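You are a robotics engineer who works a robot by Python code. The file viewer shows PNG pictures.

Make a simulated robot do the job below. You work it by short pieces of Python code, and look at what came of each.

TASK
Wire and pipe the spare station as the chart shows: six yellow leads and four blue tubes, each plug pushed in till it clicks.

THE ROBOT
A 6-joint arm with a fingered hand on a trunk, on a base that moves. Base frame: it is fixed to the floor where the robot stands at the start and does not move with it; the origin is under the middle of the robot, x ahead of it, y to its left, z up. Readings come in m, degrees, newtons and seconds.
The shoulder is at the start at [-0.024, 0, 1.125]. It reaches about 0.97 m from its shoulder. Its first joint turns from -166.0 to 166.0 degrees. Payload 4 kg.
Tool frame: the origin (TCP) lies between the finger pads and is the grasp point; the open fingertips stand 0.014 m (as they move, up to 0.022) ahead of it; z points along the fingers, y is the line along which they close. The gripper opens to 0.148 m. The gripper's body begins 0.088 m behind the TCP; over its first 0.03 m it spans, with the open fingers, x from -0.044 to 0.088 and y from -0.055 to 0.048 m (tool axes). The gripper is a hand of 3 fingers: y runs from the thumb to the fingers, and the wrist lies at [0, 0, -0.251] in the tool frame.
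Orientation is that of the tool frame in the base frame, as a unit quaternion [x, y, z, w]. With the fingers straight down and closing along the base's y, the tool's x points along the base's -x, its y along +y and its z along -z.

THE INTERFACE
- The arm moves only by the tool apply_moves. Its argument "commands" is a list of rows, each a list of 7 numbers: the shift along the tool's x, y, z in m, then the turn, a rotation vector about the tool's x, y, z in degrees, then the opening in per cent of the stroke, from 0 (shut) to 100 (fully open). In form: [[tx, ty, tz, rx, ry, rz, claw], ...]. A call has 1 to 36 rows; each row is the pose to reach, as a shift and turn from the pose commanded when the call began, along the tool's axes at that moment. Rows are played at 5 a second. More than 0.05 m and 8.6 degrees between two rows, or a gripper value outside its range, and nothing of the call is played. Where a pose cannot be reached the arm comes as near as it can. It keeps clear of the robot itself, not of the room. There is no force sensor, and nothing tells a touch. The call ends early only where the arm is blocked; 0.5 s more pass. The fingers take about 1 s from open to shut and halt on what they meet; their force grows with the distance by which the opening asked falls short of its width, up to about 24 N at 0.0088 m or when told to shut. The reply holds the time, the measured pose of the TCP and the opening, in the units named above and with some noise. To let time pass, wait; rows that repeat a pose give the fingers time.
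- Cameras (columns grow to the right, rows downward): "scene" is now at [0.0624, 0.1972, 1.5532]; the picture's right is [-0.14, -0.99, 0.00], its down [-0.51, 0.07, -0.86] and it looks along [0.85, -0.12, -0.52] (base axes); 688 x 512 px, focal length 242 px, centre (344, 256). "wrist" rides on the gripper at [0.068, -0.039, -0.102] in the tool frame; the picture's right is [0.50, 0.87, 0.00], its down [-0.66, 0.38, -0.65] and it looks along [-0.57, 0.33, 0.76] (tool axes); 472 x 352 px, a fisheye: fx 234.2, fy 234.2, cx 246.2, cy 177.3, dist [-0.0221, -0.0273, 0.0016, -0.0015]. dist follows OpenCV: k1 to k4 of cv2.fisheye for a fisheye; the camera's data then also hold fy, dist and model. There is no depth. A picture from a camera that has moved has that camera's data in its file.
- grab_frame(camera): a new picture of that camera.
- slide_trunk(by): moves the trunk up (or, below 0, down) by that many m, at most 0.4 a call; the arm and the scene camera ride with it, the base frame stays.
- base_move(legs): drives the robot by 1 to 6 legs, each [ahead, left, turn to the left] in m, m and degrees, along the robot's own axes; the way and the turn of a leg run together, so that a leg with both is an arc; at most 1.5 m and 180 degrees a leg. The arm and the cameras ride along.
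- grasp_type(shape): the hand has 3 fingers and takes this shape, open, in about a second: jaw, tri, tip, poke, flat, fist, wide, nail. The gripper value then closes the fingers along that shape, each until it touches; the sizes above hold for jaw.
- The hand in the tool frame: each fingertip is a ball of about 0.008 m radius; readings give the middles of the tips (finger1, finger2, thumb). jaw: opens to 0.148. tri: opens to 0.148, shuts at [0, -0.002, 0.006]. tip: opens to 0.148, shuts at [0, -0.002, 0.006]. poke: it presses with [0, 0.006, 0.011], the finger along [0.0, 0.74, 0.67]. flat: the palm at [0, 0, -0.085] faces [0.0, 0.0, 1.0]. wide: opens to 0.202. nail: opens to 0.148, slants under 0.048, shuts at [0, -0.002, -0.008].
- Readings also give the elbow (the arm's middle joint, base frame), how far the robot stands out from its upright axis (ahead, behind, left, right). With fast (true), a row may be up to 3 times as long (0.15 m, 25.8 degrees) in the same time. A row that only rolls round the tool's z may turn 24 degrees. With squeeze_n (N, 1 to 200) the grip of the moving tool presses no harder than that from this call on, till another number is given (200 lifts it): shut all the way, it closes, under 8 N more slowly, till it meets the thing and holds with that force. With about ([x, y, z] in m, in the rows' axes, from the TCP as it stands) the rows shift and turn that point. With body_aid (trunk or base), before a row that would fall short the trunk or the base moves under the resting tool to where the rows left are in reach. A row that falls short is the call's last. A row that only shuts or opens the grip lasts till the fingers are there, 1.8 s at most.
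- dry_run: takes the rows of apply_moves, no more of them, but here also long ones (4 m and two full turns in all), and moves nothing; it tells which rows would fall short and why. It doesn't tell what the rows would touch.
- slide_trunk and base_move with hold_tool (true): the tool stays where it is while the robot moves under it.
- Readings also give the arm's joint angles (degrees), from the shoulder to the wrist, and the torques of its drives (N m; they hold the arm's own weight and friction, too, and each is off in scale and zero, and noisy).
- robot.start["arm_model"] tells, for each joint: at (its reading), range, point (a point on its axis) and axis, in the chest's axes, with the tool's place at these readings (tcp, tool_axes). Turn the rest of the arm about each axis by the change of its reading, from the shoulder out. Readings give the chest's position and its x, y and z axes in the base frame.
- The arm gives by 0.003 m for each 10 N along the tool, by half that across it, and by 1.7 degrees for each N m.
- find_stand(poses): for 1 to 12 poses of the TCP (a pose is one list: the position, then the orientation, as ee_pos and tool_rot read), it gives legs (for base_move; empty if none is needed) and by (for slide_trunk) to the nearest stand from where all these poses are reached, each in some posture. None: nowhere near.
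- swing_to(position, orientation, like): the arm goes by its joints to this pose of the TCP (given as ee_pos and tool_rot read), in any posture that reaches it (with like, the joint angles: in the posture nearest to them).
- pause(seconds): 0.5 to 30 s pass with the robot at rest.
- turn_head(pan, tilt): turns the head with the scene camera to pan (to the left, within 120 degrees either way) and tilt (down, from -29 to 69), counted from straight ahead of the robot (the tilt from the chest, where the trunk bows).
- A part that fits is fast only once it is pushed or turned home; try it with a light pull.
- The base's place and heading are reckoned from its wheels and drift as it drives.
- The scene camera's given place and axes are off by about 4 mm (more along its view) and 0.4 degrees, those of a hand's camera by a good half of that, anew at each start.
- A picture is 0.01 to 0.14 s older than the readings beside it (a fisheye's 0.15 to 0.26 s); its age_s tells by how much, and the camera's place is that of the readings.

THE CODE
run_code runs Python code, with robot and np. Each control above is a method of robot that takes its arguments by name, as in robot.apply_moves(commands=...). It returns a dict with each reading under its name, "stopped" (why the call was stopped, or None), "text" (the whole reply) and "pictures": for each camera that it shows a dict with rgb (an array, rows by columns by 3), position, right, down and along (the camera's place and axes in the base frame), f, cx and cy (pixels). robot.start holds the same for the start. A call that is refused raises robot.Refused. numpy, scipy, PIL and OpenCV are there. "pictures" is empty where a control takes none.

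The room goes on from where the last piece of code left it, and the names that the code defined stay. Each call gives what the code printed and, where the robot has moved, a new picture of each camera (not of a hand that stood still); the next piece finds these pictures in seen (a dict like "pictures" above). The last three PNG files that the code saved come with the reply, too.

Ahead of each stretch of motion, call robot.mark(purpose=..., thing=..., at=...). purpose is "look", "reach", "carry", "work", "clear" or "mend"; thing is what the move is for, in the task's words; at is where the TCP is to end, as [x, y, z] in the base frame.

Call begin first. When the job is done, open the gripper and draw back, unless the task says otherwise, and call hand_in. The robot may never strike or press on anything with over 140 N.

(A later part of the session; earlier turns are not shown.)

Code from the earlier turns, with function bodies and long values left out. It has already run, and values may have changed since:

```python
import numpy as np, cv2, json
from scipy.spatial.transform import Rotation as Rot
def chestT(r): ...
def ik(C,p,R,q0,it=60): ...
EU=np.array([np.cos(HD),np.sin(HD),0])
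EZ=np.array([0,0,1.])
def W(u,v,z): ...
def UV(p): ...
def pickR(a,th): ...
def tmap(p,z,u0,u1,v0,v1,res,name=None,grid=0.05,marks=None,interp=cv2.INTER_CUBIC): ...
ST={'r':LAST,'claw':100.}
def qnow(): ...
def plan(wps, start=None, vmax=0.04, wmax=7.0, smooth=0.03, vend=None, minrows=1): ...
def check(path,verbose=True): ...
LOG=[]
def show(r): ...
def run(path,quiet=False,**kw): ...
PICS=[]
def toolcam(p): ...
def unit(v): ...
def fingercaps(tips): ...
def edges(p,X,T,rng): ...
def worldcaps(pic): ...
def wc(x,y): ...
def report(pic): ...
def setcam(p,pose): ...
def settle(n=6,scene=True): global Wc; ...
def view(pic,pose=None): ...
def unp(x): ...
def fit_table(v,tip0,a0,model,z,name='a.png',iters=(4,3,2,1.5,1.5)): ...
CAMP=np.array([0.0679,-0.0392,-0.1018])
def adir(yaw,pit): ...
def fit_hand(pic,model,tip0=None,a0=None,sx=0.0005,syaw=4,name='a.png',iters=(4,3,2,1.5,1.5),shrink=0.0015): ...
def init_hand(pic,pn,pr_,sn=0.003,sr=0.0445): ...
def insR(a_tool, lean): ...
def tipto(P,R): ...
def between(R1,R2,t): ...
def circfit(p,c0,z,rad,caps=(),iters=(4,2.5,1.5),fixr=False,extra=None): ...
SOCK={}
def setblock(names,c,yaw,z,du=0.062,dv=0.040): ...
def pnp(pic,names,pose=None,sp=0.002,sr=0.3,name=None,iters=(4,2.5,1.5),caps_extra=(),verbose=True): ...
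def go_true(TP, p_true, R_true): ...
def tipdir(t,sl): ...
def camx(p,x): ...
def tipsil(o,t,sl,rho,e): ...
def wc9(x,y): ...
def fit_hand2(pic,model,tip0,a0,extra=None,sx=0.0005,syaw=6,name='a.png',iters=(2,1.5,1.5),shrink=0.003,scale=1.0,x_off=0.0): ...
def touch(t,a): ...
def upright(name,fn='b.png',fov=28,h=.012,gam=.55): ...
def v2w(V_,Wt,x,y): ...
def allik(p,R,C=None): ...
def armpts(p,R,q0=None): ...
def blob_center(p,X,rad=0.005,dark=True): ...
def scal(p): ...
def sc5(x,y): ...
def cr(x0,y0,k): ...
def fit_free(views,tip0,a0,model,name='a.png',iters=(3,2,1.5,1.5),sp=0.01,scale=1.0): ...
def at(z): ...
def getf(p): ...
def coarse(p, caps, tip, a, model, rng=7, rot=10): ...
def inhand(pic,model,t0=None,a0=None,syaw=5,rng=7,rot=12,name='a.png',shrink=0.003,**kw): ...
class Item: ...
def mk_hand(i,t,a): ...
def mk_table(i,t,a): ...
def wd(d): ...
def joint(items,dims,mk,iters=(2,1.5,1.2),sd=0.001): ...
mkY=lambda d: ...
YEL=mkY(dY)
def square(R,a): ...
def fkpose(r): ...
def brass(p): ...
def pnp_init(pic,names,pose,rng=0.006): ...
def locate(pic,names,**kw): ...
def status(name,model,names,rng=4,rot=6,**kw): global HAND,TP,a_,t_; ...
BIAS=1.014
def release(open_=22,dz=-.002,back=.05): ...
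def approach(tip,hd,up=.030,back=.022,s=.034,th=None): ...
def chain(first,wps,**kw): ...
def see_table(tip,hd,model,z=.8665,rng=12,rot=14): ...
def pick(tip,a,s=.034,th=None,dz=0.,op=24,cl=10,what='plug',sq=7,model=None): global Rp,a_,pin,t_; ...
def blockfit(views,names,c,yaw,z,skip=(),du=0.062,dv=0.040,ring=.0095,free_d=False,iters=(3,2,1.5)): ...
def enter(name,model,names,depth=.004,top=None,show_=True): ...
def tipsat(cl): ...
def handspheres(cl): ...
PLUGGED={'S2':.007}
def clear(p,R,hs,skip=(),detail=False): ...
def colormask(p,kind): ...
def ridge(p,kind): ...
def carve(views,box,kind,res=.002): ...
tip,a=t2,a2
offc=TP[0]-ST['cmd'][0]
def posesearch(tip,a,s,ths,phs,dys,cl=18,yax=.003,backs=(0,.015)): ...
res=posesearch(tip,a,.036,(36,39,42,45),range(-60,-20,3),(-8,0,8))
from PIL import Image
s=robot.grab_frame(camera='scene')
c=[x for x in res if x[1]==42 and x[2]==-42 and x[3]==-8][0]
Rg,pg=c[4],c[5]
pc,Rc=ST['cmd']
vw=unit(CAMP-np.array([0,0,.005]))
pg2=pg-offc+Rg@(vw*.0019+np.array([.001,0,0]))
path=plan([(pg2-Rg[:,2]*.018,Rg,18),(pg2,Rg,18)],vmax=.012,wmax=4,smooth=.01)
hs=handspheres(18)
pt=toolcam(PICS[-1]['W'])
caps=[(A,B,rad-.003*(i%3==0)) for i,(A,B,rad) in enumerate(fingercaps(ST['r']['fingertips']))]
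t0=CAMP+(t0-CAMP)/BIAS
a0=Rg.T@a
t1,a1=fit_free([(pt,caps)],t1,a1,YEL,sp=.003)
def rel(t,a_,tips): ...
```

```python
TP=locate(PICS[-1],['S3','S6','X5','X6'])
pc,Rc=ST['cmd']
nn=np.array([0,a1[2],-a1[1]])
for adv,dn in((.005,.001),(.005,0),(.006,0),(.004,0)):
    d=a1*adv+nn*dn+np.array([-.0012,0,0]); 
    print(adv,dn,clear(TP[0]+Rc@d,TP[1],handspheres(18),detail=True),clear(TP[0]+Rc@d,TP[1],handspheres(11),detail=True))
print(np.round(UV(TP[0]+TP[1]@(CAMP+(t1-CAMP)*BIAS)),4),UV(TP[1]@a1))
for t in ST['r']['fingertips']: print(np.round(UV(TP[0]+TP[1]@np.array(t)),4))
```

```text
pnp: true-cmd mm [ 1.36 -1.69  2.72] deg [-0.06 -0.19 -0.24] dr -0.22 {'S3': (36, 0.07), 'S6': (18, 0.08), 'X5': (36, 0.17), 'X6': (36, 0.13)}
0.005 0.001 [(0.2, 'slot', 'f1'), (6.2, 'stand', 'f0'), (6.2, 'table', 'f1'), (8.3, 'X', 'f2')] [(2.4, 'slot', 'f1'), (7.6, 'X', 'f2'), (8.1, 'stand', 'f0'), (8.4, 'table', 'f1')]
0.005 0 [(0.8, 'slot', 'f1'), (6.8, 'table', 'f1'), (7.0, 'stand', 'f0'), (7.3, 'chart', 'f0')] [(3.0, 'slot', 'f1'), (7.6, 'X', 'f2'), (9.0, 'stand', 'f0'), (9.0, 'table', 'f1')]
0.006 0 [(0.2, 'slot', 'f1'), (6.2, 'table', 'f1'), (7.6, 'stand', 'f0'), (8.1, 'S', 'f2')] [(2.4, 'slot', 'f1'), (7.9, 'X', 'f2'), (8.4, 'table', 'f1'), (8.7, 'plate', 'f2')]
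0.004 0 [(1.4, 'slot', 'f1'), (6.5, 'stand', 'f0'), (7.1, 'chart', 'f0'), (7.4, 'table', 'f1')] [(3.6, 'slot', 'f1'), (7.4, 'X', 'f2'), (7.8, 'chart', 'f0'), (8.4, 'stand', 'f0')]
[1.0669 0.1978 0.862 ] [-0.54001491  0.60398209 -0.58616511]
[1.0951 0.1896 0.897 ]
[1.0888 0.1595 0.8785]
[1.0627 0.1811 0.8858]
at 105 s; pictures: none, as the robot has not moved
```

```python
d=a1*.0055+nn*.0006+np.array([-.0012,0,0]); pn=pc+Rc@d
r=run([(pc+Rc@d*.7,Rc,18),(pn,Rc,18),(pn,Rc,13),(pn,Rc,8)],quiet=True,squeeze_n=7); settle(4,False); show(ST['r'])
t_,a_=inhand(PICS[-1],YEL,t1-d+np.array([0,-.001,0]),a1,rng=6,rot=10)
rel(t_,a_,ST['r']['fingertips'])
```

```text
pic 38 cam in tool(meas) [ 0.0692 -0.0389 -0.1008] (cmd) [ 0.0703 -0.0392 -0.1022]
cam [ 0.4   1.2   1.6  -0.2  -0.06 -0.29] read [-0.1  -0.5   1.8  -0.33 -0.13 -0.09] fk [-0.    0.9   0.8  -0.26 -0.2  -0.19]
t 106.9 stopped None uvz [1.0772 0.1775 0.8872] off mm [-0.1 -0.5  1.8] deg [-0.33 -0.13 -0.09] gap 0.0214
  tips [[0.0125, 0.0073, 0.0042], [-0.0132, 0.0065, 0.0042], [-0.0001, -0.0146, 0.0043]] 
  q [-4.7, 58.7, 0.0, 53.9, 36.5, 52.9, -4.8] tau [-0.6, -27.83, -0.11, -9.23, 0.36, 0.11, 0.06] chest [0.3129, 0.1153, 1.1287]
in hand: tip [  5.  -18.4  29.1] yaw,pitch [ 8.7 39.4] pinch s 35.7 side -0.2 delta -3.8 n 87 res 0.19
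s 35.7 side -0.2 delta -3.8 yaw 8.7 pitch 39.4 tip dists [13.4 13.1 12.9] s of tips [34.  37.4 22.1]
at 107 s; pictures: scene, wrist, a.png
```

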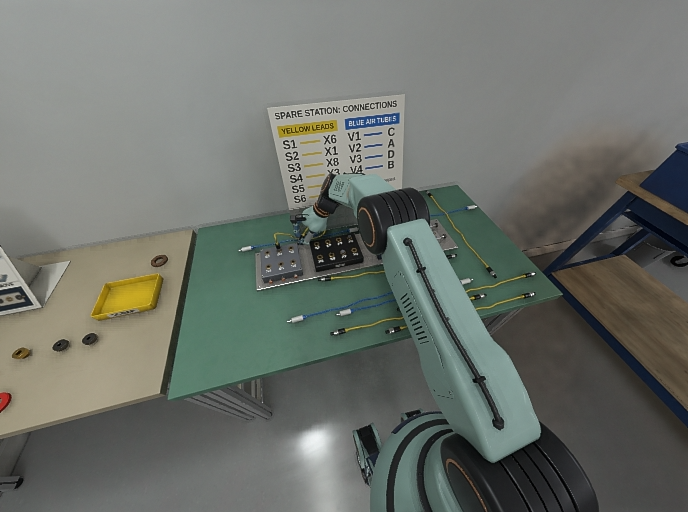

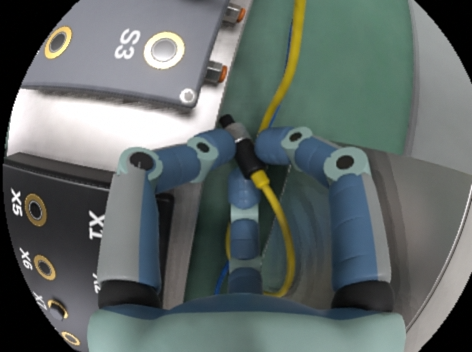

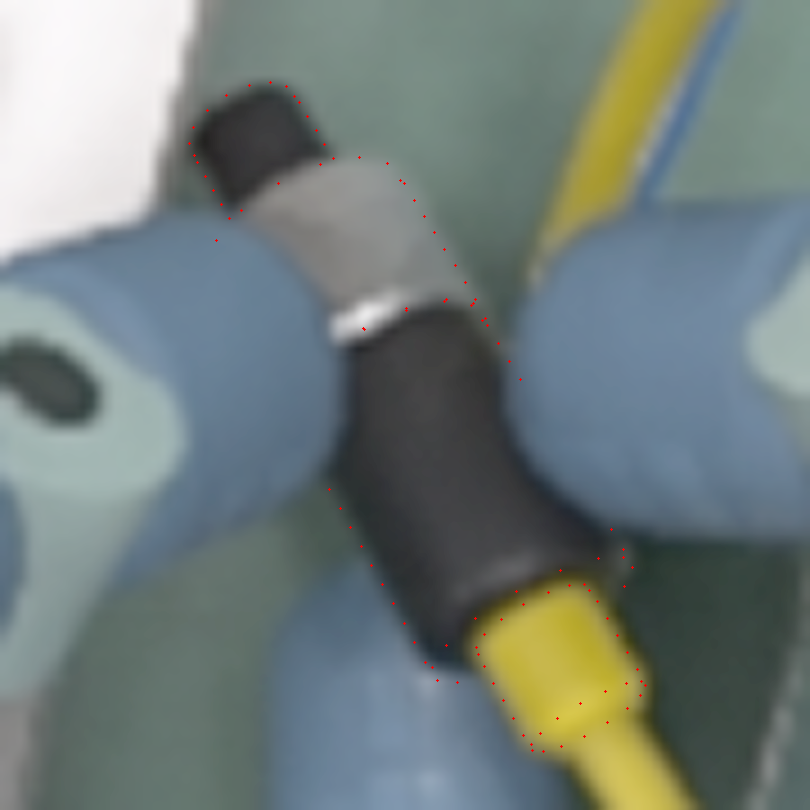

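```python
pc,Rc=ST['cmd']
ae=adir(np.radians(5),np.radians(30)); HAND=dict(tip=np.array([0,.0065,.004])-np.array([0,ae[2],-ae[1]])*.004+ae*.0357,a=ae)
for L in range(150,241,10):
    R=insR(ae,L); p=tipto(SOCK['X1']+EZ*.015,R)
    q,e=ik(chestT(ST['r']),p,R,qnow())
    print(L,round(np.degrees(Rot.from_matrix(Rc.T@R).magnitude())),np.round(q),round(e,4),clear(tipto(SOCK['X1']-EZ*.0104,R),R,handspheres(8),detail=True)[:3])
```

```text
150 53 [-22.  41.  79. -43.  46.  82.] 0.0 [(5.0, 'X', 'f2'), (32.9, 'S2', 'cam'), (34.7, 'S', 'f2')]
160 48 [-20.  38.  85. -45.  38.  74.] 0.0 [(5.0, 'X', 'f2'), (37.7, 'plate', 'f2'), (41.8, 'S', 'f2')]
170 45 [-19.  36.  89. -45.  31.  65.] 0.0 [(5.0, 'X', 'f2'), (37.7, 'plate', 'f2'), (44.2, 'table', 'f2')]
180 44 [-17.  35.  92. -42.  24.  53.] 0.0 [(5.0, 'X', 'f2'), (37.7, 'plate', 'f2'), (43.7, 'S', 'f0')]
190 46 [-15.  33.  94. -32.  18.  34.] 0.0 [(5.0, 'X', 'f2'), (37.7, 'plate', 'f2'), (43.3, 'S', 'f0')]
200 49 [-12.  33.  95. -12.  15.   4.] 0.0 [(5.0, 'X', 'f2'), (37.7, 'plate', 'f2'), (43.5, 'S', 'f0')]
210 54 [-10.  33.  95.  13.  15. -31.] 0.0 [(5.0, 'X', 'f2'), (37.7, 'plate', 'f2'), (44.2, 'table', 'f2')]
220 60 [ -7.  34.  93.  30.  19. -58.] 0.0 [(5.0, 'X', 'f2'), (37.7, 'plate', 'f2'), (44.2, 'table', 'f2')]
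230 67 [ -5.  35.  91.  38.  26. -75.] 0.0 [(5.0, 'X', 'f2'), (37.7, 'plate', 'f2'), (44.2, 'table', 'f2')]
240 74 [ -4.  37.  87.  40.  33. -87.] 0.0 [(5.0, 'X', 'f2'), (37.7, 'plate', 'f2'), (44.2, 'table', 'f2')]
at 107 s; pictures: none, as the robot has not moved
```

```python
Ri=insR(ae,220); pi_=tipto(SOCK['X1']+EZ*.016,Ri)-offc
path=plan([(pc+EZ*.022-EU*.003,Rc,5),(pc+EZ*.06-EU*.02,between(Rc,Ri,.3),5),(pi_+EZ*.012,between(Rc,Ri,.95),5),(pi_,Ri,5)],vmax=.025,wmax=7,smooth=.015)
check(path); hs=handspheres(8)
for p,R,c_ in path: print(np.round(UV(p+R@HAND['tip']),3),clear(p+offc,R,hs,detail=True)[:2])
robot.mark(purpose="carry",thing="yellow plug to X1",at=[float(x) for x in pi_])
r=run(path,quiet=True,squeeze_n=15); settle(6,True); show(ST['r'])
t_,a_=HAND['tip'],ae
status('X1',YEL,['X1','X2','X3','X5','X6','S3'],rng=7,rot=12); upright('X1',fov=26,h=.015,gam=.5)
```

```text
rows 12 max err 0.0 end q [ -8.  34.  94.  31.  19. -58.] min [ -8.  33.  54.  26.  19. -58.] max [-5. 58. 94. 37. 54. -5.] max step [1. 4. 5. 2. 4. 7.]
[1.067 0.2   0.868] [(9.9, 'stand', 'f0'), (10.5, 'S', 'f2')]
[1.063 0.199 0.885] [(12.5, 'chart', 'f0'), (13.3, 'S', 'f2')]
[1.057 0.197 0.897] [(19.1, 'S', 'f2'), (25.1, 'chart', 'f0')]
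[1.052 0.195 0.909] [(26.0, 'chart', 'f1'), (29.4, 'S', 'f2')]
[1.046 0.187 0.915] [(32.7, 'chart', 'f1'), (35.7, 'X', 'f2')]
[1.04  0.177 0.916] [(35.1, 'X', 'f2'), (37.8, 'chart', 'f1')]
[1.035 0.167 0.918] [(36.5, 'X', 'f2'), (43.0, 'chart', 'f1')]
[1.03  0.156 0.92 ] [(38.5, 'X', 'f2'), (50.5, 'chart', 'f1')]
[1.025 0.146 0.922] [(40.6, 'X', 'f2'), (58.2, 'chart', 'f1')]
[1.021 0.138 0.924] [(42.2, 'X', 'f2'), (64.2, 'chart', 'f1')]
[1.02  0.134 0.919] [(37.6, 'X', 'f2'), (65.4, 'chart', 'f1')]
[1.02  0.133 0.913] [(31.4, 'X', 'f2'), (62.0, 'S', 'f0')]
pic 39 cam in tool(meas) [ 0.0686 -0.0373 -0.101 ] (cmd) [ 0.0682 -0.0371 -0.1017]
cam [ 1.    0.8   0.6  -0.18  0.2  -0.19] read [-0.1  -1.1   0.5  -0.2   0.12 -0.21] fk [-0.1   0.8  -0.2  -0.21  0.14 -0.27]
t 110.5 stopped None uvz [1.0168 0.1295 0.9495] off mm [-0.1 -1.1  0.5] deg [-0.2   0.12 -0.21] gap 0.0192
  tips [[0.0125, 0.0073, 0.0042], [-0.0121, 0.0045, 0.003], [0.0001, -0.0117, 0.003]] 
  q [-7.8, 33.6, 0.0, 93.6, 29.3, 19.1, -56.5] tau [-0.81, -22.8, 0.2, -9.12, 0.1, -0.46, 0.1] chest [0.313, 0.1154, 1.1287]
pnp: true-cmd mm [ 0.12 -1.71  0.66] deg [-0.11  0.27 -0.22] dr -0.16 {'X1': (36, 0.19), 'X2': (30, 0.14), 'X3': (4, 0.06), 'X5': (36, 0.09), 'X6': (36, 0.16), 'S3': (36, 0.19)}
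in hand: tip [  3.8 -13.9  32.9] yaw,pitch [ 6.7 29.4] pinch s 35.4 side -0.9 delta -2.8 n 87 res 0.25
tip-socket mm [-0.44  0.34 13.86] dir [-0.015  0.029 -0.999]
at 110 s; pictures: scene, wrist, a.png, b.png
```

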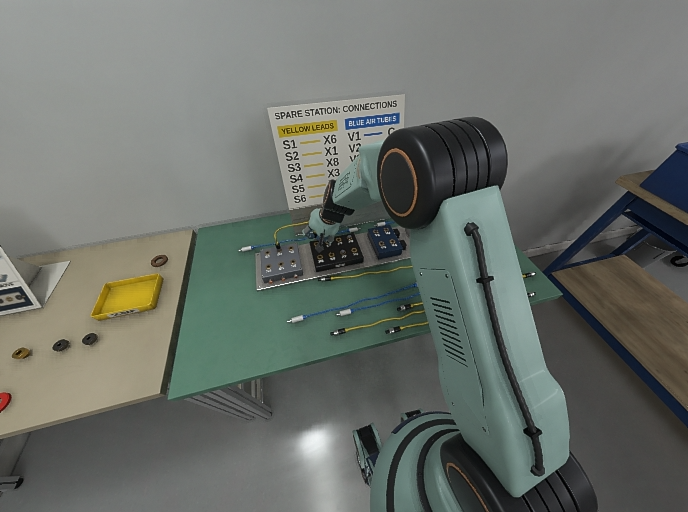

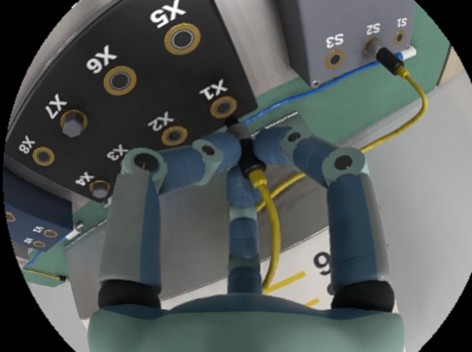

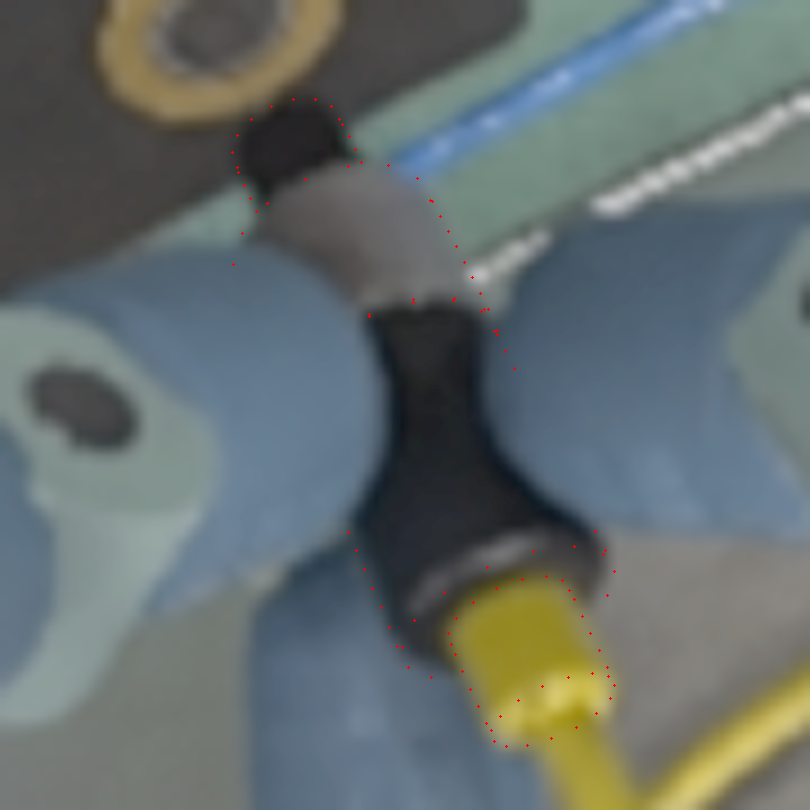

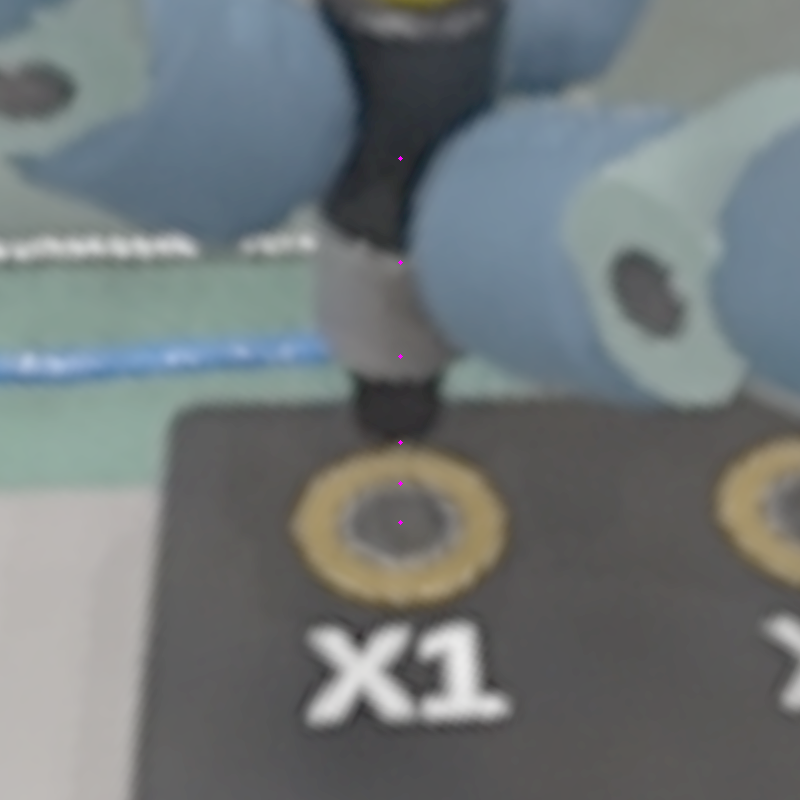

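```python
tau0=np.array(ST['r']['joint torques']); names=['X1','X2','X3','X5','X6','S3']
enter('X1',YEL,names,depth=.004)
print('F',(ST['r']['joint torques'][1]-tau0[1])/.655)
```

```text
pic 40 cam in tool(meas) [ 0.0687 -0.0396 -0.1013] (cmd) [ 0.069  -0.0387 -0.1036]
cam [-1.2   0.3   1.6  -0.05  0.07 -0.2 ] read [-0.6  -0.2   2.5   0.   -0.06 -0.22] fk [-0.3   0.2   2.3  -0.16 -0.01 -0.22]
t 112.4 stopped None uvz [1.0163 0.1311 0.9336] off mm [-0.6 -0.2  2.5] deg [ 0.   -0.06 -0.22] gap 0.0192
  tips [[0.0125, 0.0073, 0.0042], [-0.0121, 0.0045, 0.003], [0.0001, -0.0117, 0.003]] 
  q [-8.5, 34.9, 0.0, 94.6, 28.3, 15.6, -56.3] tau [-0.75, -20.18, -0.24, -7.05, 0.06, -0.17, 0.02] chest [0.3132, 0.1151, 1.1297]
pnp: true-cmd mm [-0.61 -2.16  2.52] deg [ 0.07 -0.02 -0.2 ] dr -0.15 {'X1': (25, 0.2), 'X2': (4, 0.13), 'X5': (36, 0.09), 'X6': (36, 0.1), 'S3': (36, 0.29)}
in hand: tip [  3.7 -13.1  32.8] yaw,pitch [ 6.7 28.7] pinch s 34.9 side -0.9 delta -2.6 n 85 res 0.23
tip-socket mm [-0.    0.04 -1.64] dir [ 0.015  0.01  -1.   ]
F 4.000000000000002
at 112 s; pictures: scene, wrist, a.png, b.png
```

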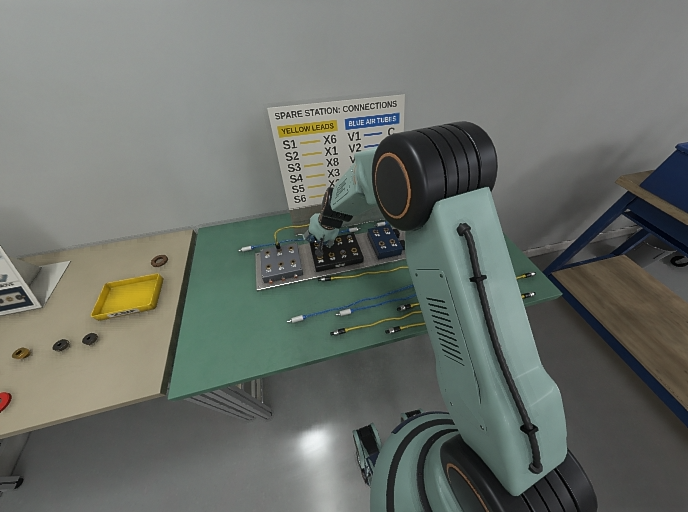

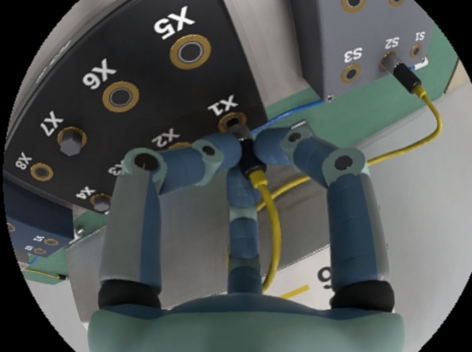

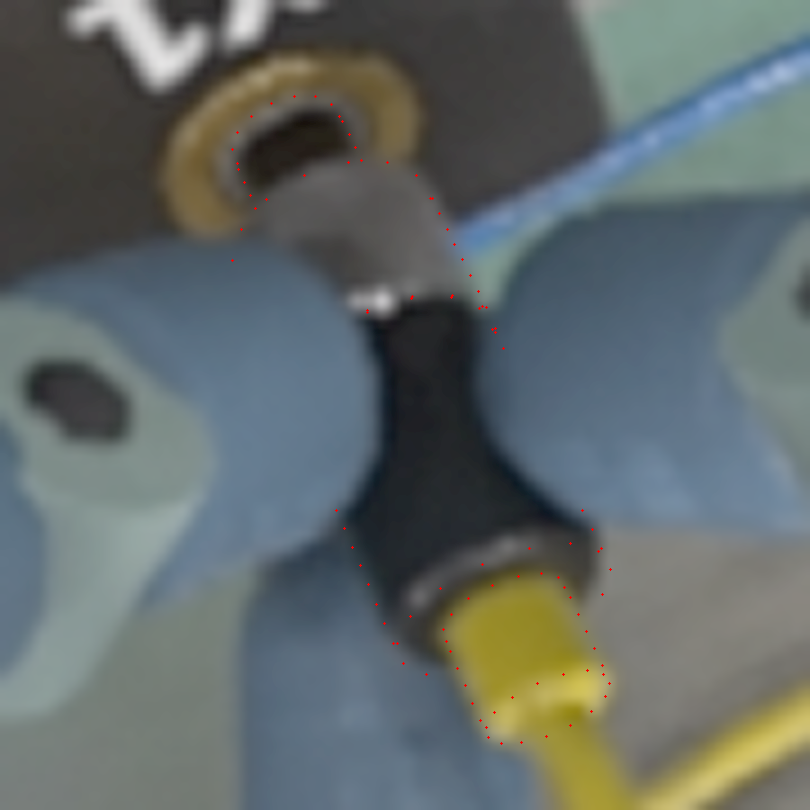

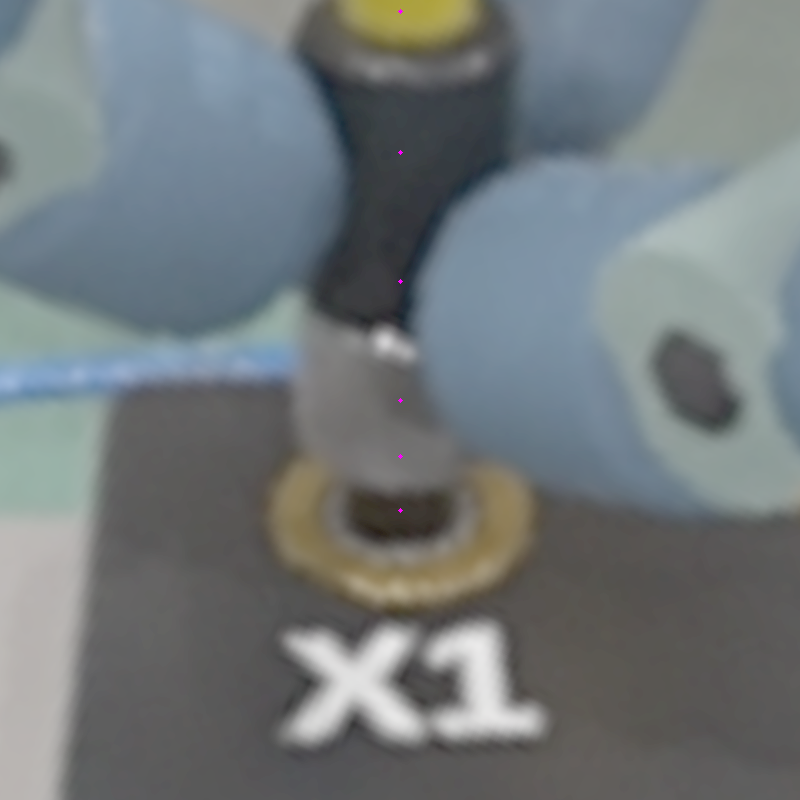

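```python
def push(name,model,names,extra=.015,cl=4,sq=22):
    p0,R0=ST['cmd']; n=int(np.ceil(extra/.004))
    r=run([(p0-EZ*extra*(k+1)/n,R0,cl) for k in range(n)],quiet=True,squeeze_n=sq); settle(4,False); show(ST['r'])
    status(name,model,names); upright(name,fov=22,h=.010,gam=.45)
    print('F',round((ST['r']['joint torques'][1]-tau0[1])/.655,1))
push('X1',YEL,names)
```

```text
pic 41 cam in tool(meas) [ 0.0672 -0.0386 -0.1014] (cmd) [ 0.0686 -0.0349 -0.1074]
cam [ 0.1   1.2   7.4  -0.05 -0.23 -0.26] read [-0.9   1.2   7.4  -0.01 -0.29 -0.37] fk [ 0.2  -0.8   7.4   0.01 -0.33 -0.4 ]
t 114.0 stopped None uvz [1.016  0.1325 0.9235] off mm [-0.9  1.2  7.4] deg [-0.01 -0.29 -0.37] gap 0.0199
  tips [[0.0119, 0.0077, 0.0043], [-0.0121, 0.0045, 0.003], [-0.0008, -0.0091, 0.0013]] 
  q [-8.5, 35.9, 0.0, 94.9, 31.4, 14.2, -59.3] tau [-0.9, -13.84, -0.2, -2.32, -0.09, 0.75, 0.08] chest [0.3136, 0.1139, 1.1294]
pnp: true-cmd mm [-1.27 -2.34  7.23] deg [ 0.14 -0.44 -0.34] dr -0.14 {'X1': (20, 0.18), 'X5': (36, 0.08), 'X6': (36, 0.18), 'S3': (33, 0.23)}
in hand: tip [  2.1 -11.1  32.9] yaw,pitch [ 4.9 27.7] pinch s 34.0 side -0.9 delta -1.5 n 72 res 0.29
tip-socket mm [  2.01  -0.31 -10.74] dir [ 0.055 -0.005 -0.998]
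F 13.7
at 114 s; pictures: scene, wrist, a.png, b.png
```

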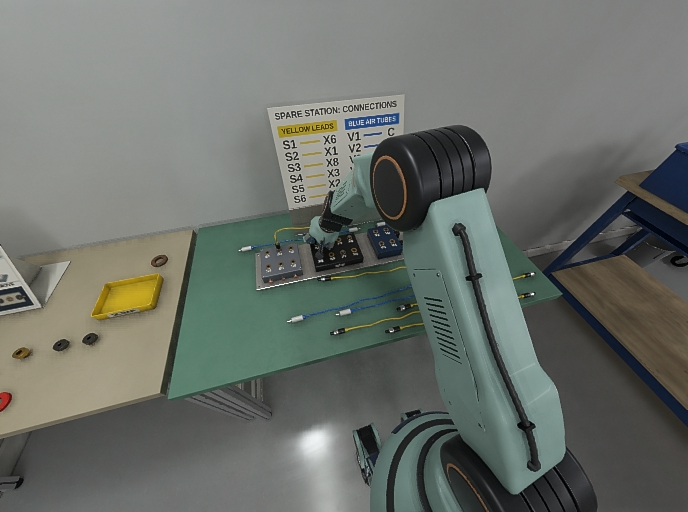

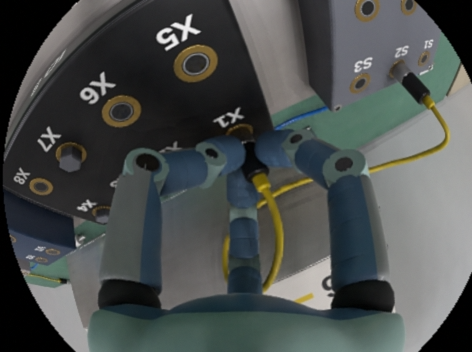

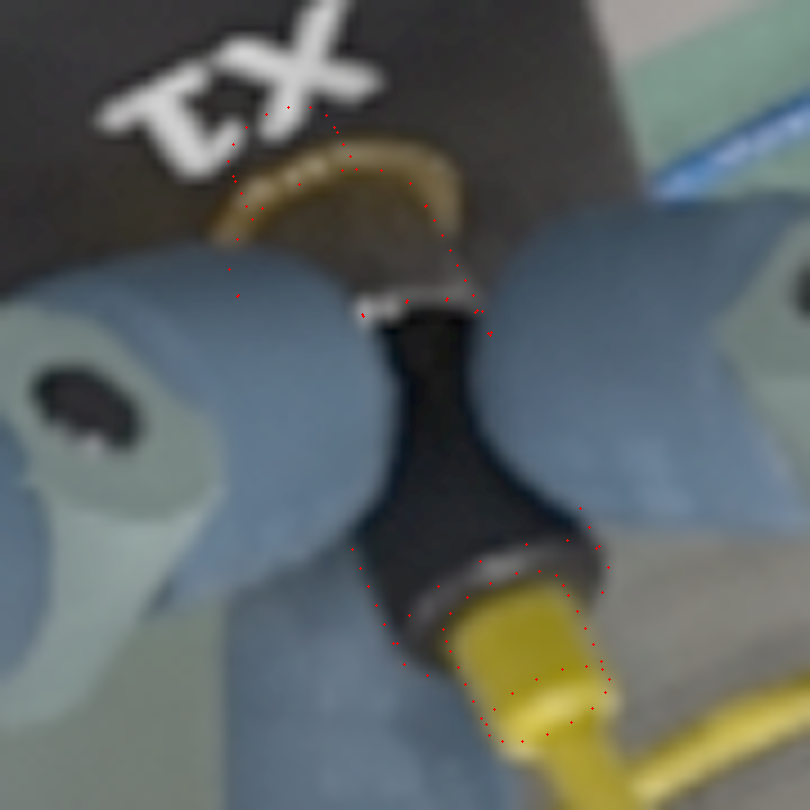

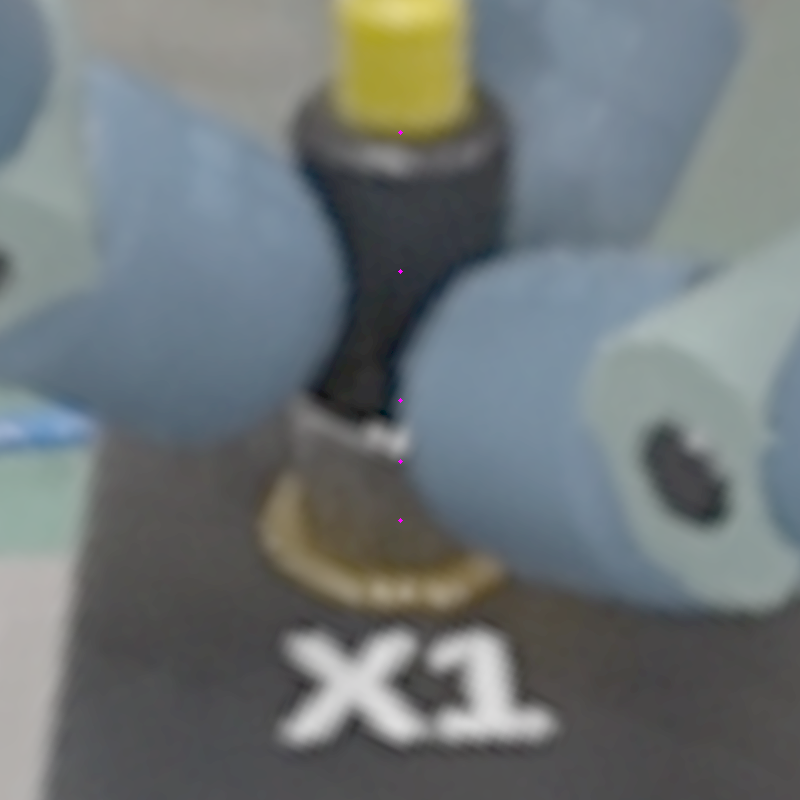

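```python
z1=TP[0][2]
push('X1',YEL,names,extra=.003)
print('hand moved',(TP[0][2]-z1)*1000)
```

```text
pic 42 cam in tool(meas) [ 0.07   -0.0391 -0.1037] (cmd) [ 0.0697 -0.035  -0.1105]
cam [-1.9   1.6  10.1  -0.06 -0.35 -0.12] read [ 0.1   0.2   8.7   0.05 -0.37 -0.25] fk [-1.7   0.8   8.3  -0.02 -0.36 -0.19]
t 114.9 stopped None uvz [1.0169 0.1315 0.9218] off mm [0.1 0.2 8.7] deg [ 0.05 -0.37 -0.25] gap 0.0199
  tips [[0.0121, 0.009, 0.0046], [-0.0121, 0.0045, 0.003], [-0.0001, -0.0092, 0.0014]] 
  q [-8.5, 36.1, 0.0, 94.9, 32.0, 14.1, -60.1] tau [-0.18, -10.9, -0.27, -1.78, -0.08, 0.76, 0.07] chest [0.3115, 0.1144, 1.1289]
pnp: true-cmd mm [-1.47 -2.37  9.49] deg [ 0.23 -0.54 -0.12] dr -0.14 {'X1': (18, 0.24), 'X5': (36, 0.08), 'X6': (36, 0.12), 'S3': (34, 0.36)}
in hand: tip [  2.4 -10.6  31.1] yaw,pitch [ 4.3 27.1] pinch s 32.3 side -0.6 delta -2.9 n 70 res 0.30
tip-socket mm [ 1.17 -0.02 -9.71] dir [ 0.072 -0.004 -0.997]
F 18.2
hand moved -0.7373822022147536
at 115 s; pictures: scene, wrist, a.png, b.png
```

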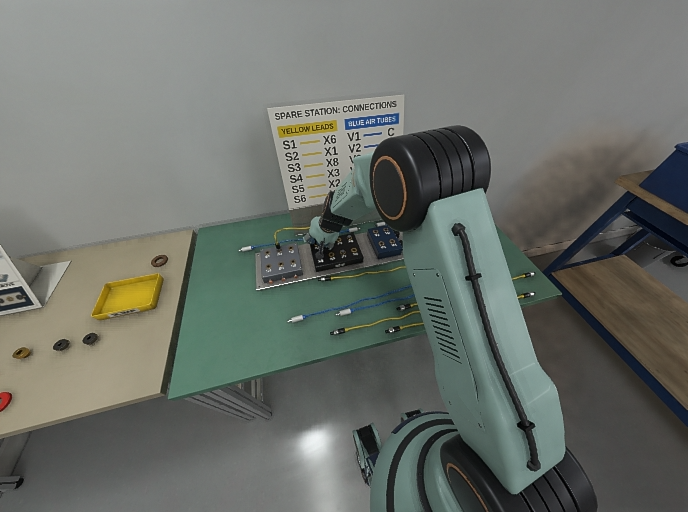

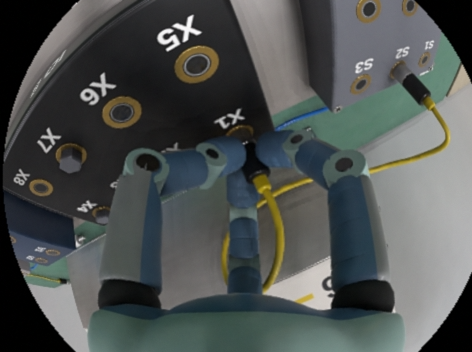

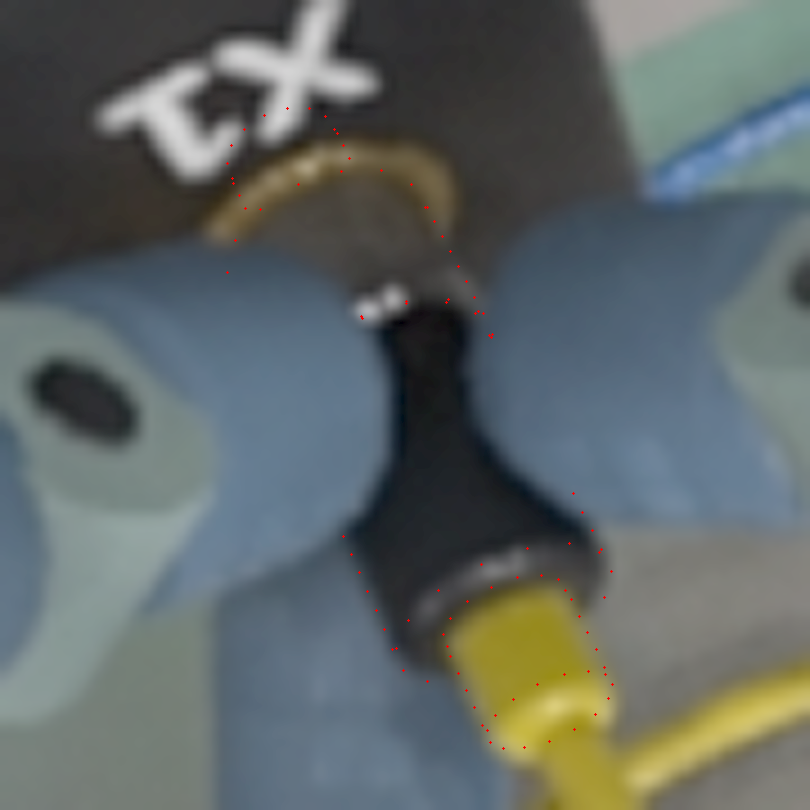

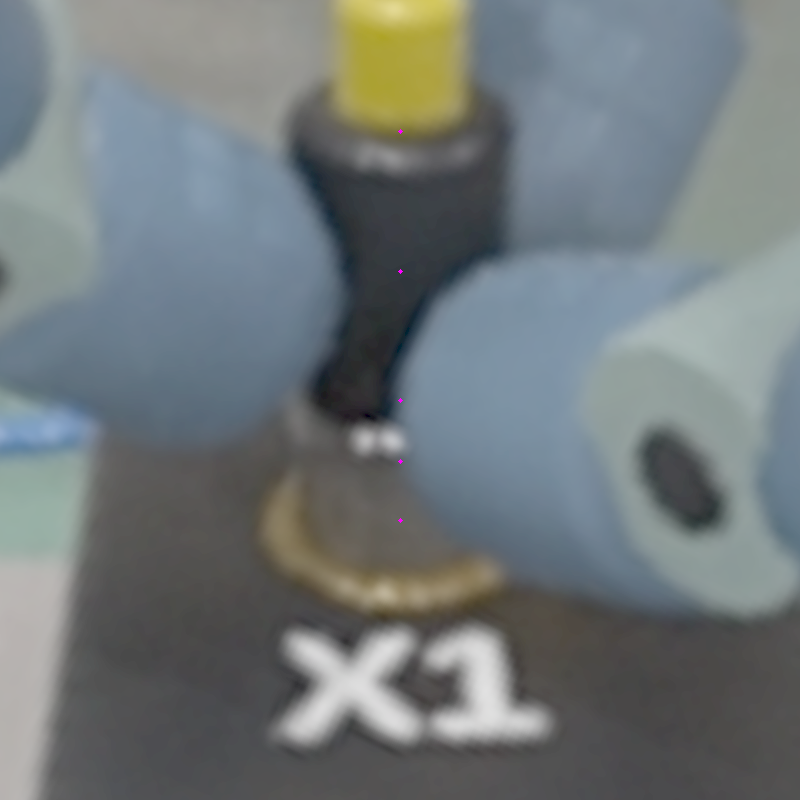

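```python
def pull(name,up):
    global TP
    p0,R0=ST['cmd']
    r=run([(p0+EZ*up*k,R0,ST['claw']) for k in(.4,.8,1)],quiet=True); settle(4,False); show(ST['r'])
    TP=locate(PICS[-1],names); upright(name,fov=22,h=.010,gam=.45)
    print('F',round((ST['r']['joint torques'][1]-tau0[1])/.655,1))
pull('X1',.0125)
```

```text
pic 43 cam in tool(meas) [ 0.0682 -0.0401 -0.1014] (cmd) [ 0.0683 -0.039  -0.1007]
cam [-0.    0.1  -1.5  -0.21  0.3  -0.15] read [ 0.5   0.3  -0.7  -0.16  0.33 -0.19] fk [-1.4   0.6  -0.2  -0.19  0.27 -0.16]
t 116.4 stopped None uvz [1.0174 0.1317 0.9249] off mm [ 0.5  0.3 -0.7] deg [-0.16  0.33 -0.19] gap 0.0184
  tips [[0.0117, 0.0077, 0.0038], [-0.0122, 0.0029, 0.0036], [0.0006, -0.0099, 0.0035]] 
  q [-8.6, 35.7, 0.0, 94.6, 29.2, 15.1, -57.2] tau [-1.57, -27.21, -0.25, -12.09, 0.26, -1.46, 0.04] chest [0.3133, 0.1144, 1.1303]
pnp: true-cmd mm [-0.74 -1.81 -0.3 ] deg [ 0.02  0.17 -0.19] dr -0.13 {'X1': (18, 0.31), 'X5': (36, 0.07), 'X6': (36, 0.13), 'S3': (36, 0.41)}
F -6.7
at 116 s; pictures: scene, wrist, b.png
```

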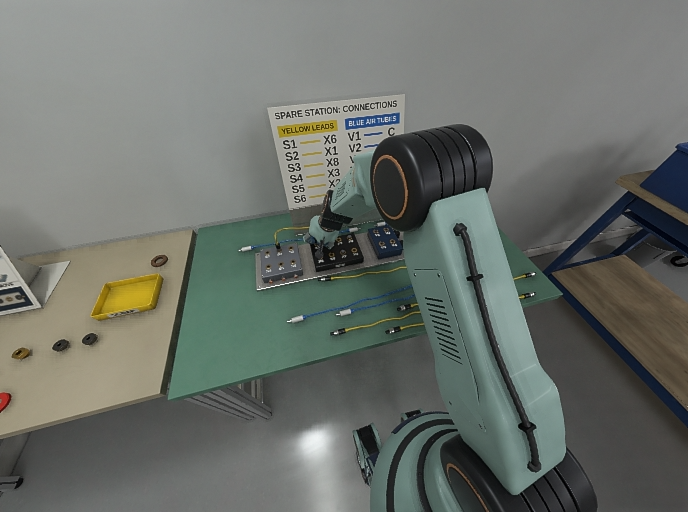

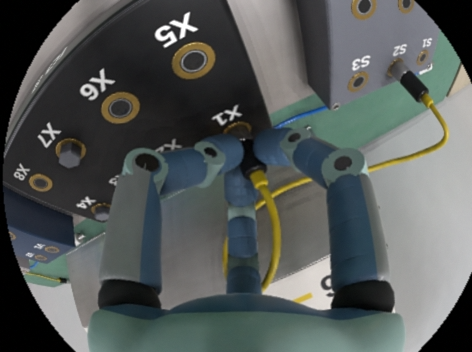

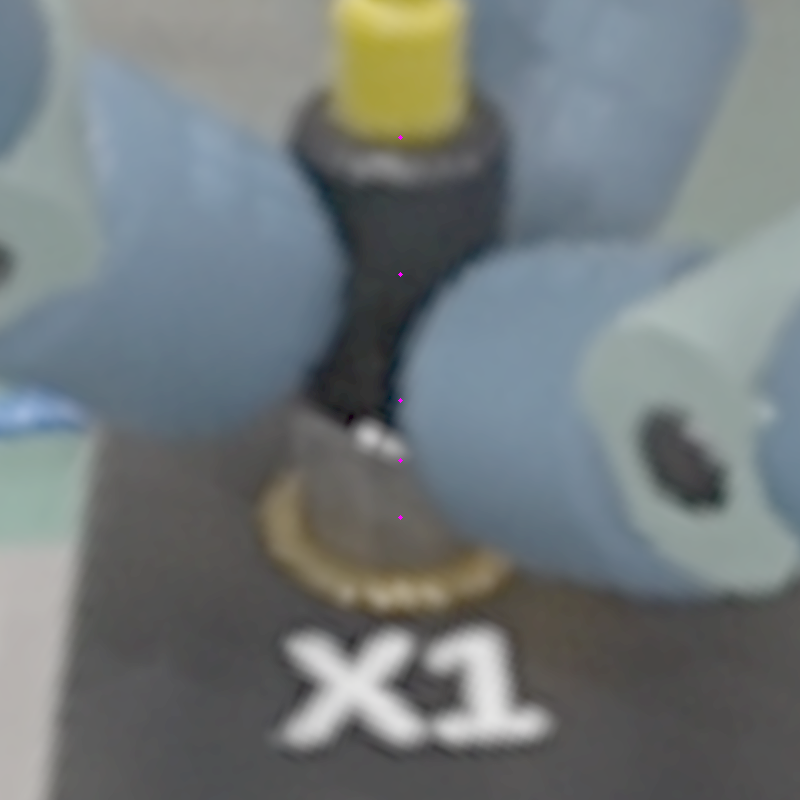

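```python
PLUGGED['X1']=.0073
am=robot.start['arm_model']
print(am if not isinstance(am,dict) else {k:(v if k!='joints' else [(j['range']) for j in v]) for k,v in am.items()})
print(PLUGGED)
for nm,(u,v,hd) in dict(Y2L=(.885,.135,90),Y2R=(.868,-.32,270),B1L=(.773,.242,90),B1R=(.793,-.167,270),B2R=(.762,-.311,270),Y3L=(.727,-.075,90),Y5L=(.669,-.017,90),Y6n=(.773,-.415,180),Y6f=(1.228,-.426,0),B3L=(1.097,.383,90),B4R=(1.091,-.555,270)).items():
    R=pickR(wd(hd),25); print(nm,allik(W(u,v,.88),R))
```

```text
{'at': [-2.55, -5.92, 0.0, 117.19, -0.39, 61.12, -87.29], 'range': [[-164.0, 164.0], [-84.0, 118.0], [0.0, 0.0], [2.0, 147.0], [-164.0, 164.0], [-115.0, 115.0], [-172.0, 172.0]], 'point': [[0.03, 0.0, -0.1675], [0.03, 0.0, 0.0], [0.0184, -0.0005, 0.1117], [0.0292, 0.0, 0.3763], [0.146, 0.0052, 0.3716], [0.3647, 0.0149, 0.2864], [0.374, 0.0149, 0.217]], 'axis': [[0.0, 0.0, -1.0], [-0.0445, 0.999, 0.0], [0.0, 0.0, 0.0], [-0.0445, 0.999, 0.0], [0.9309, 0.0415, -0.3628], [-0.047, 0.9989, -0.0063], [0.1325, 0.0, -0.9912]], 'slides': [False, False, False, False, False, False, False], 'tcp': [0.3979, 0.0149, 0.0379], 'tool_axes': [[-0.9912, -0.0001, -0.1325], [-0.0001, 1.0, 0.0], [0.1325, 0.0, -0.9912]]}
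{'S2': 0.007, 'X1': 0.0073}
Y2L [array([  -3.,   37.,  100., -141.,  -41., -118.]), array([ -3.,  37., 100.,  39.,  41.,  62.])]
Y2R [array([ 23.,  40.,  94., -37.,  35., -83.]), array([ 23.,  40.,  94., 143., -35.,  97.])]
B1L [array([ -19.,   29.,  119., -126.,  -27., -121.]), array([-19.,  29., 119.,  54.,  27.,  59.])]
B1R [array([  8.,  29., 118., -50.,  31., -53.]), array([  8.,  29., 118., 130., -31., 127.])]
B2R [array([ 27.,  31., 116., -53.,  24., -68.]), array([ 27.,  31., 116., 127., -24., 112.])]
Y3L [array([  26.,   28.,  124., -139.,  -41., -152.]), array([ 26.,  28., 124.,  41.,  41.,  28.])]
Y5L [array([  22.,   22.,  138., -129.,  -34., -160.]), array([ 22.,  22., 138.,  51.,  34.,  20.])]
Y6n [array([ 39.,  57.,  60., -11.,  77., -35.])]
Y6f []
B3L []
B4R []
at 116 s; pictures: none, as the robot has not moved
```

```python
for cmd,cl,r in LOG[-70:]:
    t=np.array(r['fingertips']); print(round(r['time_s'],1),cl,r['finger_gap'],np.round(np.hypot(t[:,0],t[:,1])*1000,1),np.round(t[:,2]*1000,1))
Sx=scal(PICS[39]['S'])
tmap(Sx,.8665,.62,1.27,-.62,.45,.0008,'a.png')
```

```text
10.2 24.0 0.0373 [24.6 25.9 24.7] [4.6 5.6 5.2]
11.0 24.0 0.0359 [25.7 25.9 26.1] [5.  5.6 5.5]
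12.8 24.0 0.0359 [25.7 25.9 26.1] [5.  5.6 5.5]
15.3 0 0.0177 [11.7 11.6  3.4] [ 1.7  3.1 -0.9]
16.9 21 0.0319 [24.1 23.8 22.5] [5.8 5.9 4.9]
19.0 9 0.021 [ 8.5 10.6  4.4] [ 0.3  0.  -2.9]
20.4 24 0.0336 [25.1 28.2 25. ] [6.  6.6 5.9]
24.6 0 0.0101 [14.2 14.8  5. ] [3.4 3.8 5.4]
26.4 0 0.0024 [13.8 13.9  4.4] [5.9 5.5 6.2]
28.0 24.0 0.0342 [25.2 25.9 26.9] [5.7 6.5 6. ]
29.4 24 0.0344 [24.6 24.9 26.9] [5.7 6.2 6. ]
31.8 10 0.0183 [11.6 12.9 10.2] [3.  4.1 2.9]
33.6 10 0.0183 [11.6 12.9 10.2] [3.  4.1 2.9]
38.7 10.0 0.0179 [11.3 12.  10.2] [3.8 4.  2.9]
40.8 10.0 0.0179 [11.3 11.7 10.2] [3.8 2.8 2.9]
42.4 10 0.0181 [13.1 13.5 10.2] [2.9 3.7 2.9]
44.7 10 0.018 [12.  13.6 10.2] [3.1 2.5 2.9]
46.4 10 0.018 [12.  13.6 10.2] [3.1 2.5 2.9]
47.8 10 0.0161 [ 7.   8.6 10.2] [2.9 2.3 2.9]
51.9 24.0 0.0353 [25.3 25.7 26.1] [5.7 5.6 6.5]
54.4 24.0 0.0353 [25.3 25.7 26.1] [5.7 5.6 6.5]
56.6 10 0.0208 [13.8 15.5 13.7] [4.2 4.1 3.9]
58.2 10 0.0195 [13.1 14.  12.8] [4.1 5.1 4.1]
59.6 6 0.0187 [13.1 13.9 10.9] [4.  4.6 2.7]
64.0 6.0 0.0187 [13.4 14.  10.9] [5.  3.4 2.7]
70.1 6.0 0.0195 [13.4 14.  12. ] [5.  3.4 3.2]
72.1 6 0.0193 [13.8 14.3 10.6] [4.4 2.5 2.5]
74.3 6 0.0191 [13.5 13.6 12. ] [3.9 3.1 2.4]
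75.9 6 0.0198 [14.1 14.5 11.3] [3.3 3.7 2.6]
77.5 6 0.02 [14.1 14.5 10.2] [3.3 3.7 3.5]
78.7 6 0.0202 [14.1 14.5 10.2] [3.3 3.7 2.1]
79.8 6 0.0199 [13.3 14.1 10.1] [3.3 3.3 3. ]
85.3 24.0 0.0363 [26.5 25.8 26.1] [6.1 6.4 6.5]
88.3 10 0.0167 [14.9 14.  12.3] [3.4 4.7 4.1]
89.7 7 0.0166 [15.3 13.7 12. ] [3.3 4.8 3.6]
94.5 5.0 0.0155 [14.1 12.8  9.1] [4.7 4.3 3.5]
96.9 5.0 0.0087 [10.6  9.9  3.4] [5.  4.7 0.9]
99.4 30.0 0.0443 [29.6 30.4 30.2] [5.7 6.  5.7]
102.7 19.0 0.0275 [22.  22.  21.9] [5.5 6.  5.9]
104.2 18.0 0.0253 [20.6 20.5 20.1] [6.1 5.7 6.1]
106.4 8 0.0224 [14.5 14.9 14.6] [4.2 4.1 4.3]
110.0 5.0 0.0192 [14.5 12.9 11.7] [4.2 3.  3. ]
111.9 5.0 0.0193 [14.5 12.9 11.7] [4.2 3.  3. ]
113.5 4 0.0199 [14.2 12.9  9.1] [4.3 3.  1.3]
114.4 4 0.0199 [15.1 12.9  9.1] [4.6 3.  1.3]
115.9 4 0.0187 [14.  12.5  9.5] [3.8 3.6 2.5]
at 116 s; pictures: a.png
```

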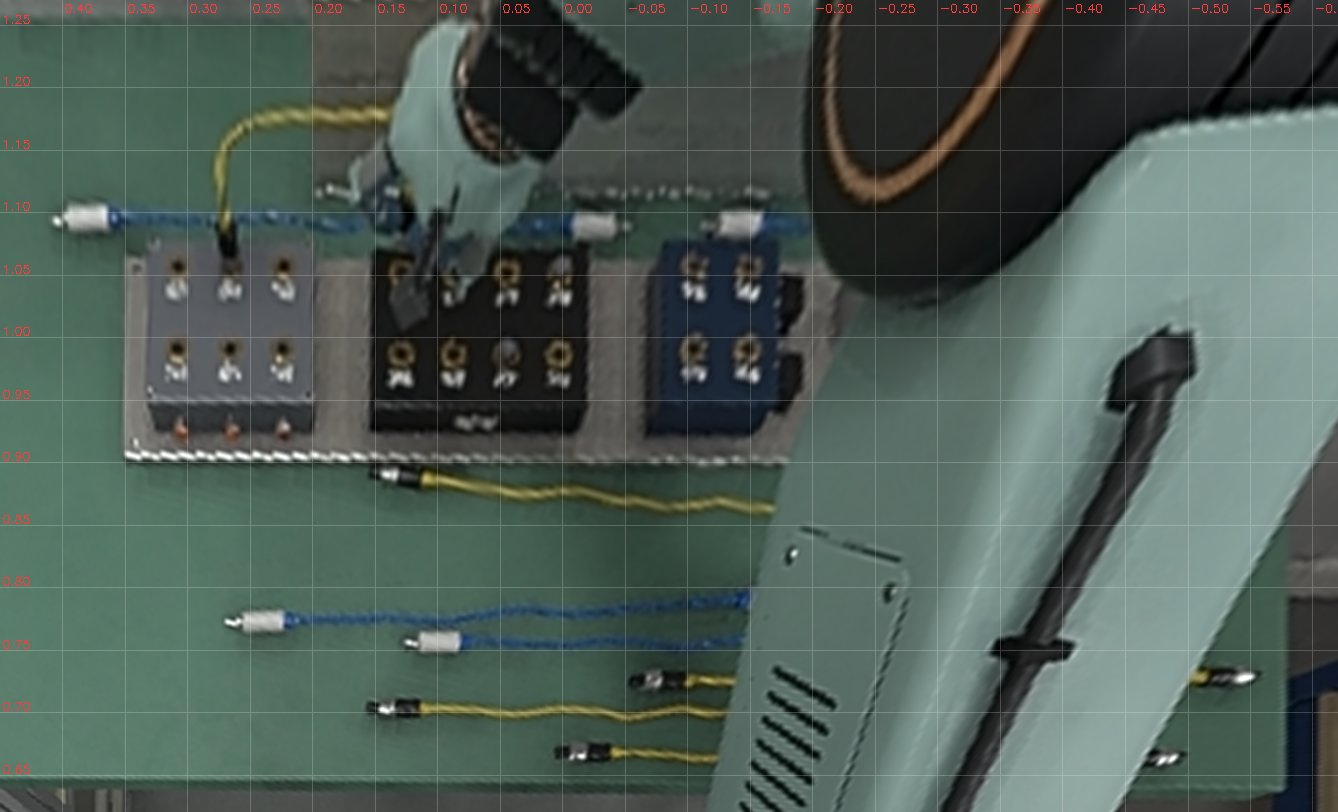

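```python
ZT=.8595
def thumbc(cl): return np.array([0,-(.008+.00074*cl+.0025),.0033])
def spose(tip,a,model,x,z,th,cl,clt=None):
    # pose with the thumb ball's middle x ahead of the body's front edge and z over the table
    R=pickR(a,th); P=tip-a*(model[0][1]-x); P=np.array([P[0],P[1],ZT+z]); return (P-R@thumbc(cl if clt is None else clt),R,cl)
def hover(tip,hd,model,up=.032,th=23,cl=28):
    a=wd(hd); p,R,c=spose(W(tip[0],tip[1],0),a,model,-.003,.0237,th,15); return (p+EZ*up-a*.004,R,cl)
def leave(open_=24,back=.055,dz=-.003):
    p0,R0=ST['cmd']; p1=p0+EZ*dz
    return [(p1,R0,14),(p1,R0,open_)],(p1-R0[:,2]*back*.5+EZ*back*.5,R0,open_)
first,wp=leave()
H=hover((.868,-.344),268,YEL)
mid=(W(.93,-.08,1.01),between(wp[1],H[1],.5),28)
path=chain(first,[wp,mid,(H[0]+EZ*.04,H[1],28),H],vmax=.045,wmax=8)
check(path); hs=handspheres(26)
for p,R,c_ in path: print(np.round(UV(p),3),clear(p,R,hs,detail=True)[:2])
```

```text
rows 17 max err 0.0 end q [ 22.  37.  93. -31.  39. -86.] min [ -8.  24.  93. -31.  15. -89.] max [ 22.  37.  97.  31.  46. -54.] max step [3. 4. 1. 6. 6. 4.]
[1.017 0.131 0.923] [(-3.1, 'X', 'f2'), (7.6, 'X1', 'f1')]
[1.017 0.131 0.923] [(-3.1, 'X', 'f2'), (7.6, 'X1', 'f1')]
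[1.013 0.129 0.939] [(8.6, 'X1', 'f1'), (13.2, 'X', 'f2')]
[1.004 0.12  0.969] [(23.8, 'X1', 'f0'), (43.9, 'X', 'f2')]
[0.989 0.083 0.981] [(41.4, 'X1', 'f0'), (57.9, 'X', 'f2')]
[0.975 0.044 0.988] [(67.2, 'X', 'f2'), (75.8, 'X1', 'f0')]
[0.961 0.005 0.995] [(76.7, 'X', 'f2'), (83.9, 'V', 'f2')]
[ 0.947 -0.034  1.002] [(81.3, 'V', 'f2'), (88.2, 'X', 'f0')]
[ 0.933 -0.073  1.008] [(89.3, 'V', 'f0'), (98.9, 'X', 'f0')]
[ 0.921 -0.113  1.001] [(82.2, 'V', 'f0'), (110.7, 'cyl', 'f2')]
[ 0.911 -0.152  0.991] [(74.6, 'V', 'f0'), (87.5, 'cyl', 'f2')]
[ 0.9   -0.191  0.98 ] [(69.2, 'cyl', 'f1'), (70.8, 'V', 'f1')]
[ 0.89 -0.23  0.97] [(53.6, 'cyl', 'f1'), (83.3, 'V', 'f1')]
[ 0.879 -0.27   0.959] [(45.3, 'cyl', 'f1'), (76.9, 'plate', 'f1')]
[ 0.871 -0.301  0.945] [(37.3, 'cyl', 'f1'), (61.0, 'plate', 'f1')]
[ 0.869 -0.306  0.922] [(20.0, 'cyl', 'f1'), (38.1, 'plate', 'f1')]
[ 0.869 -0.306  0.91 ] [(14.3, 'cyl', 'f1'), (26.2, 'plate', 'f1')]
at 116 s; pictures: none, as the robot has not moved
```

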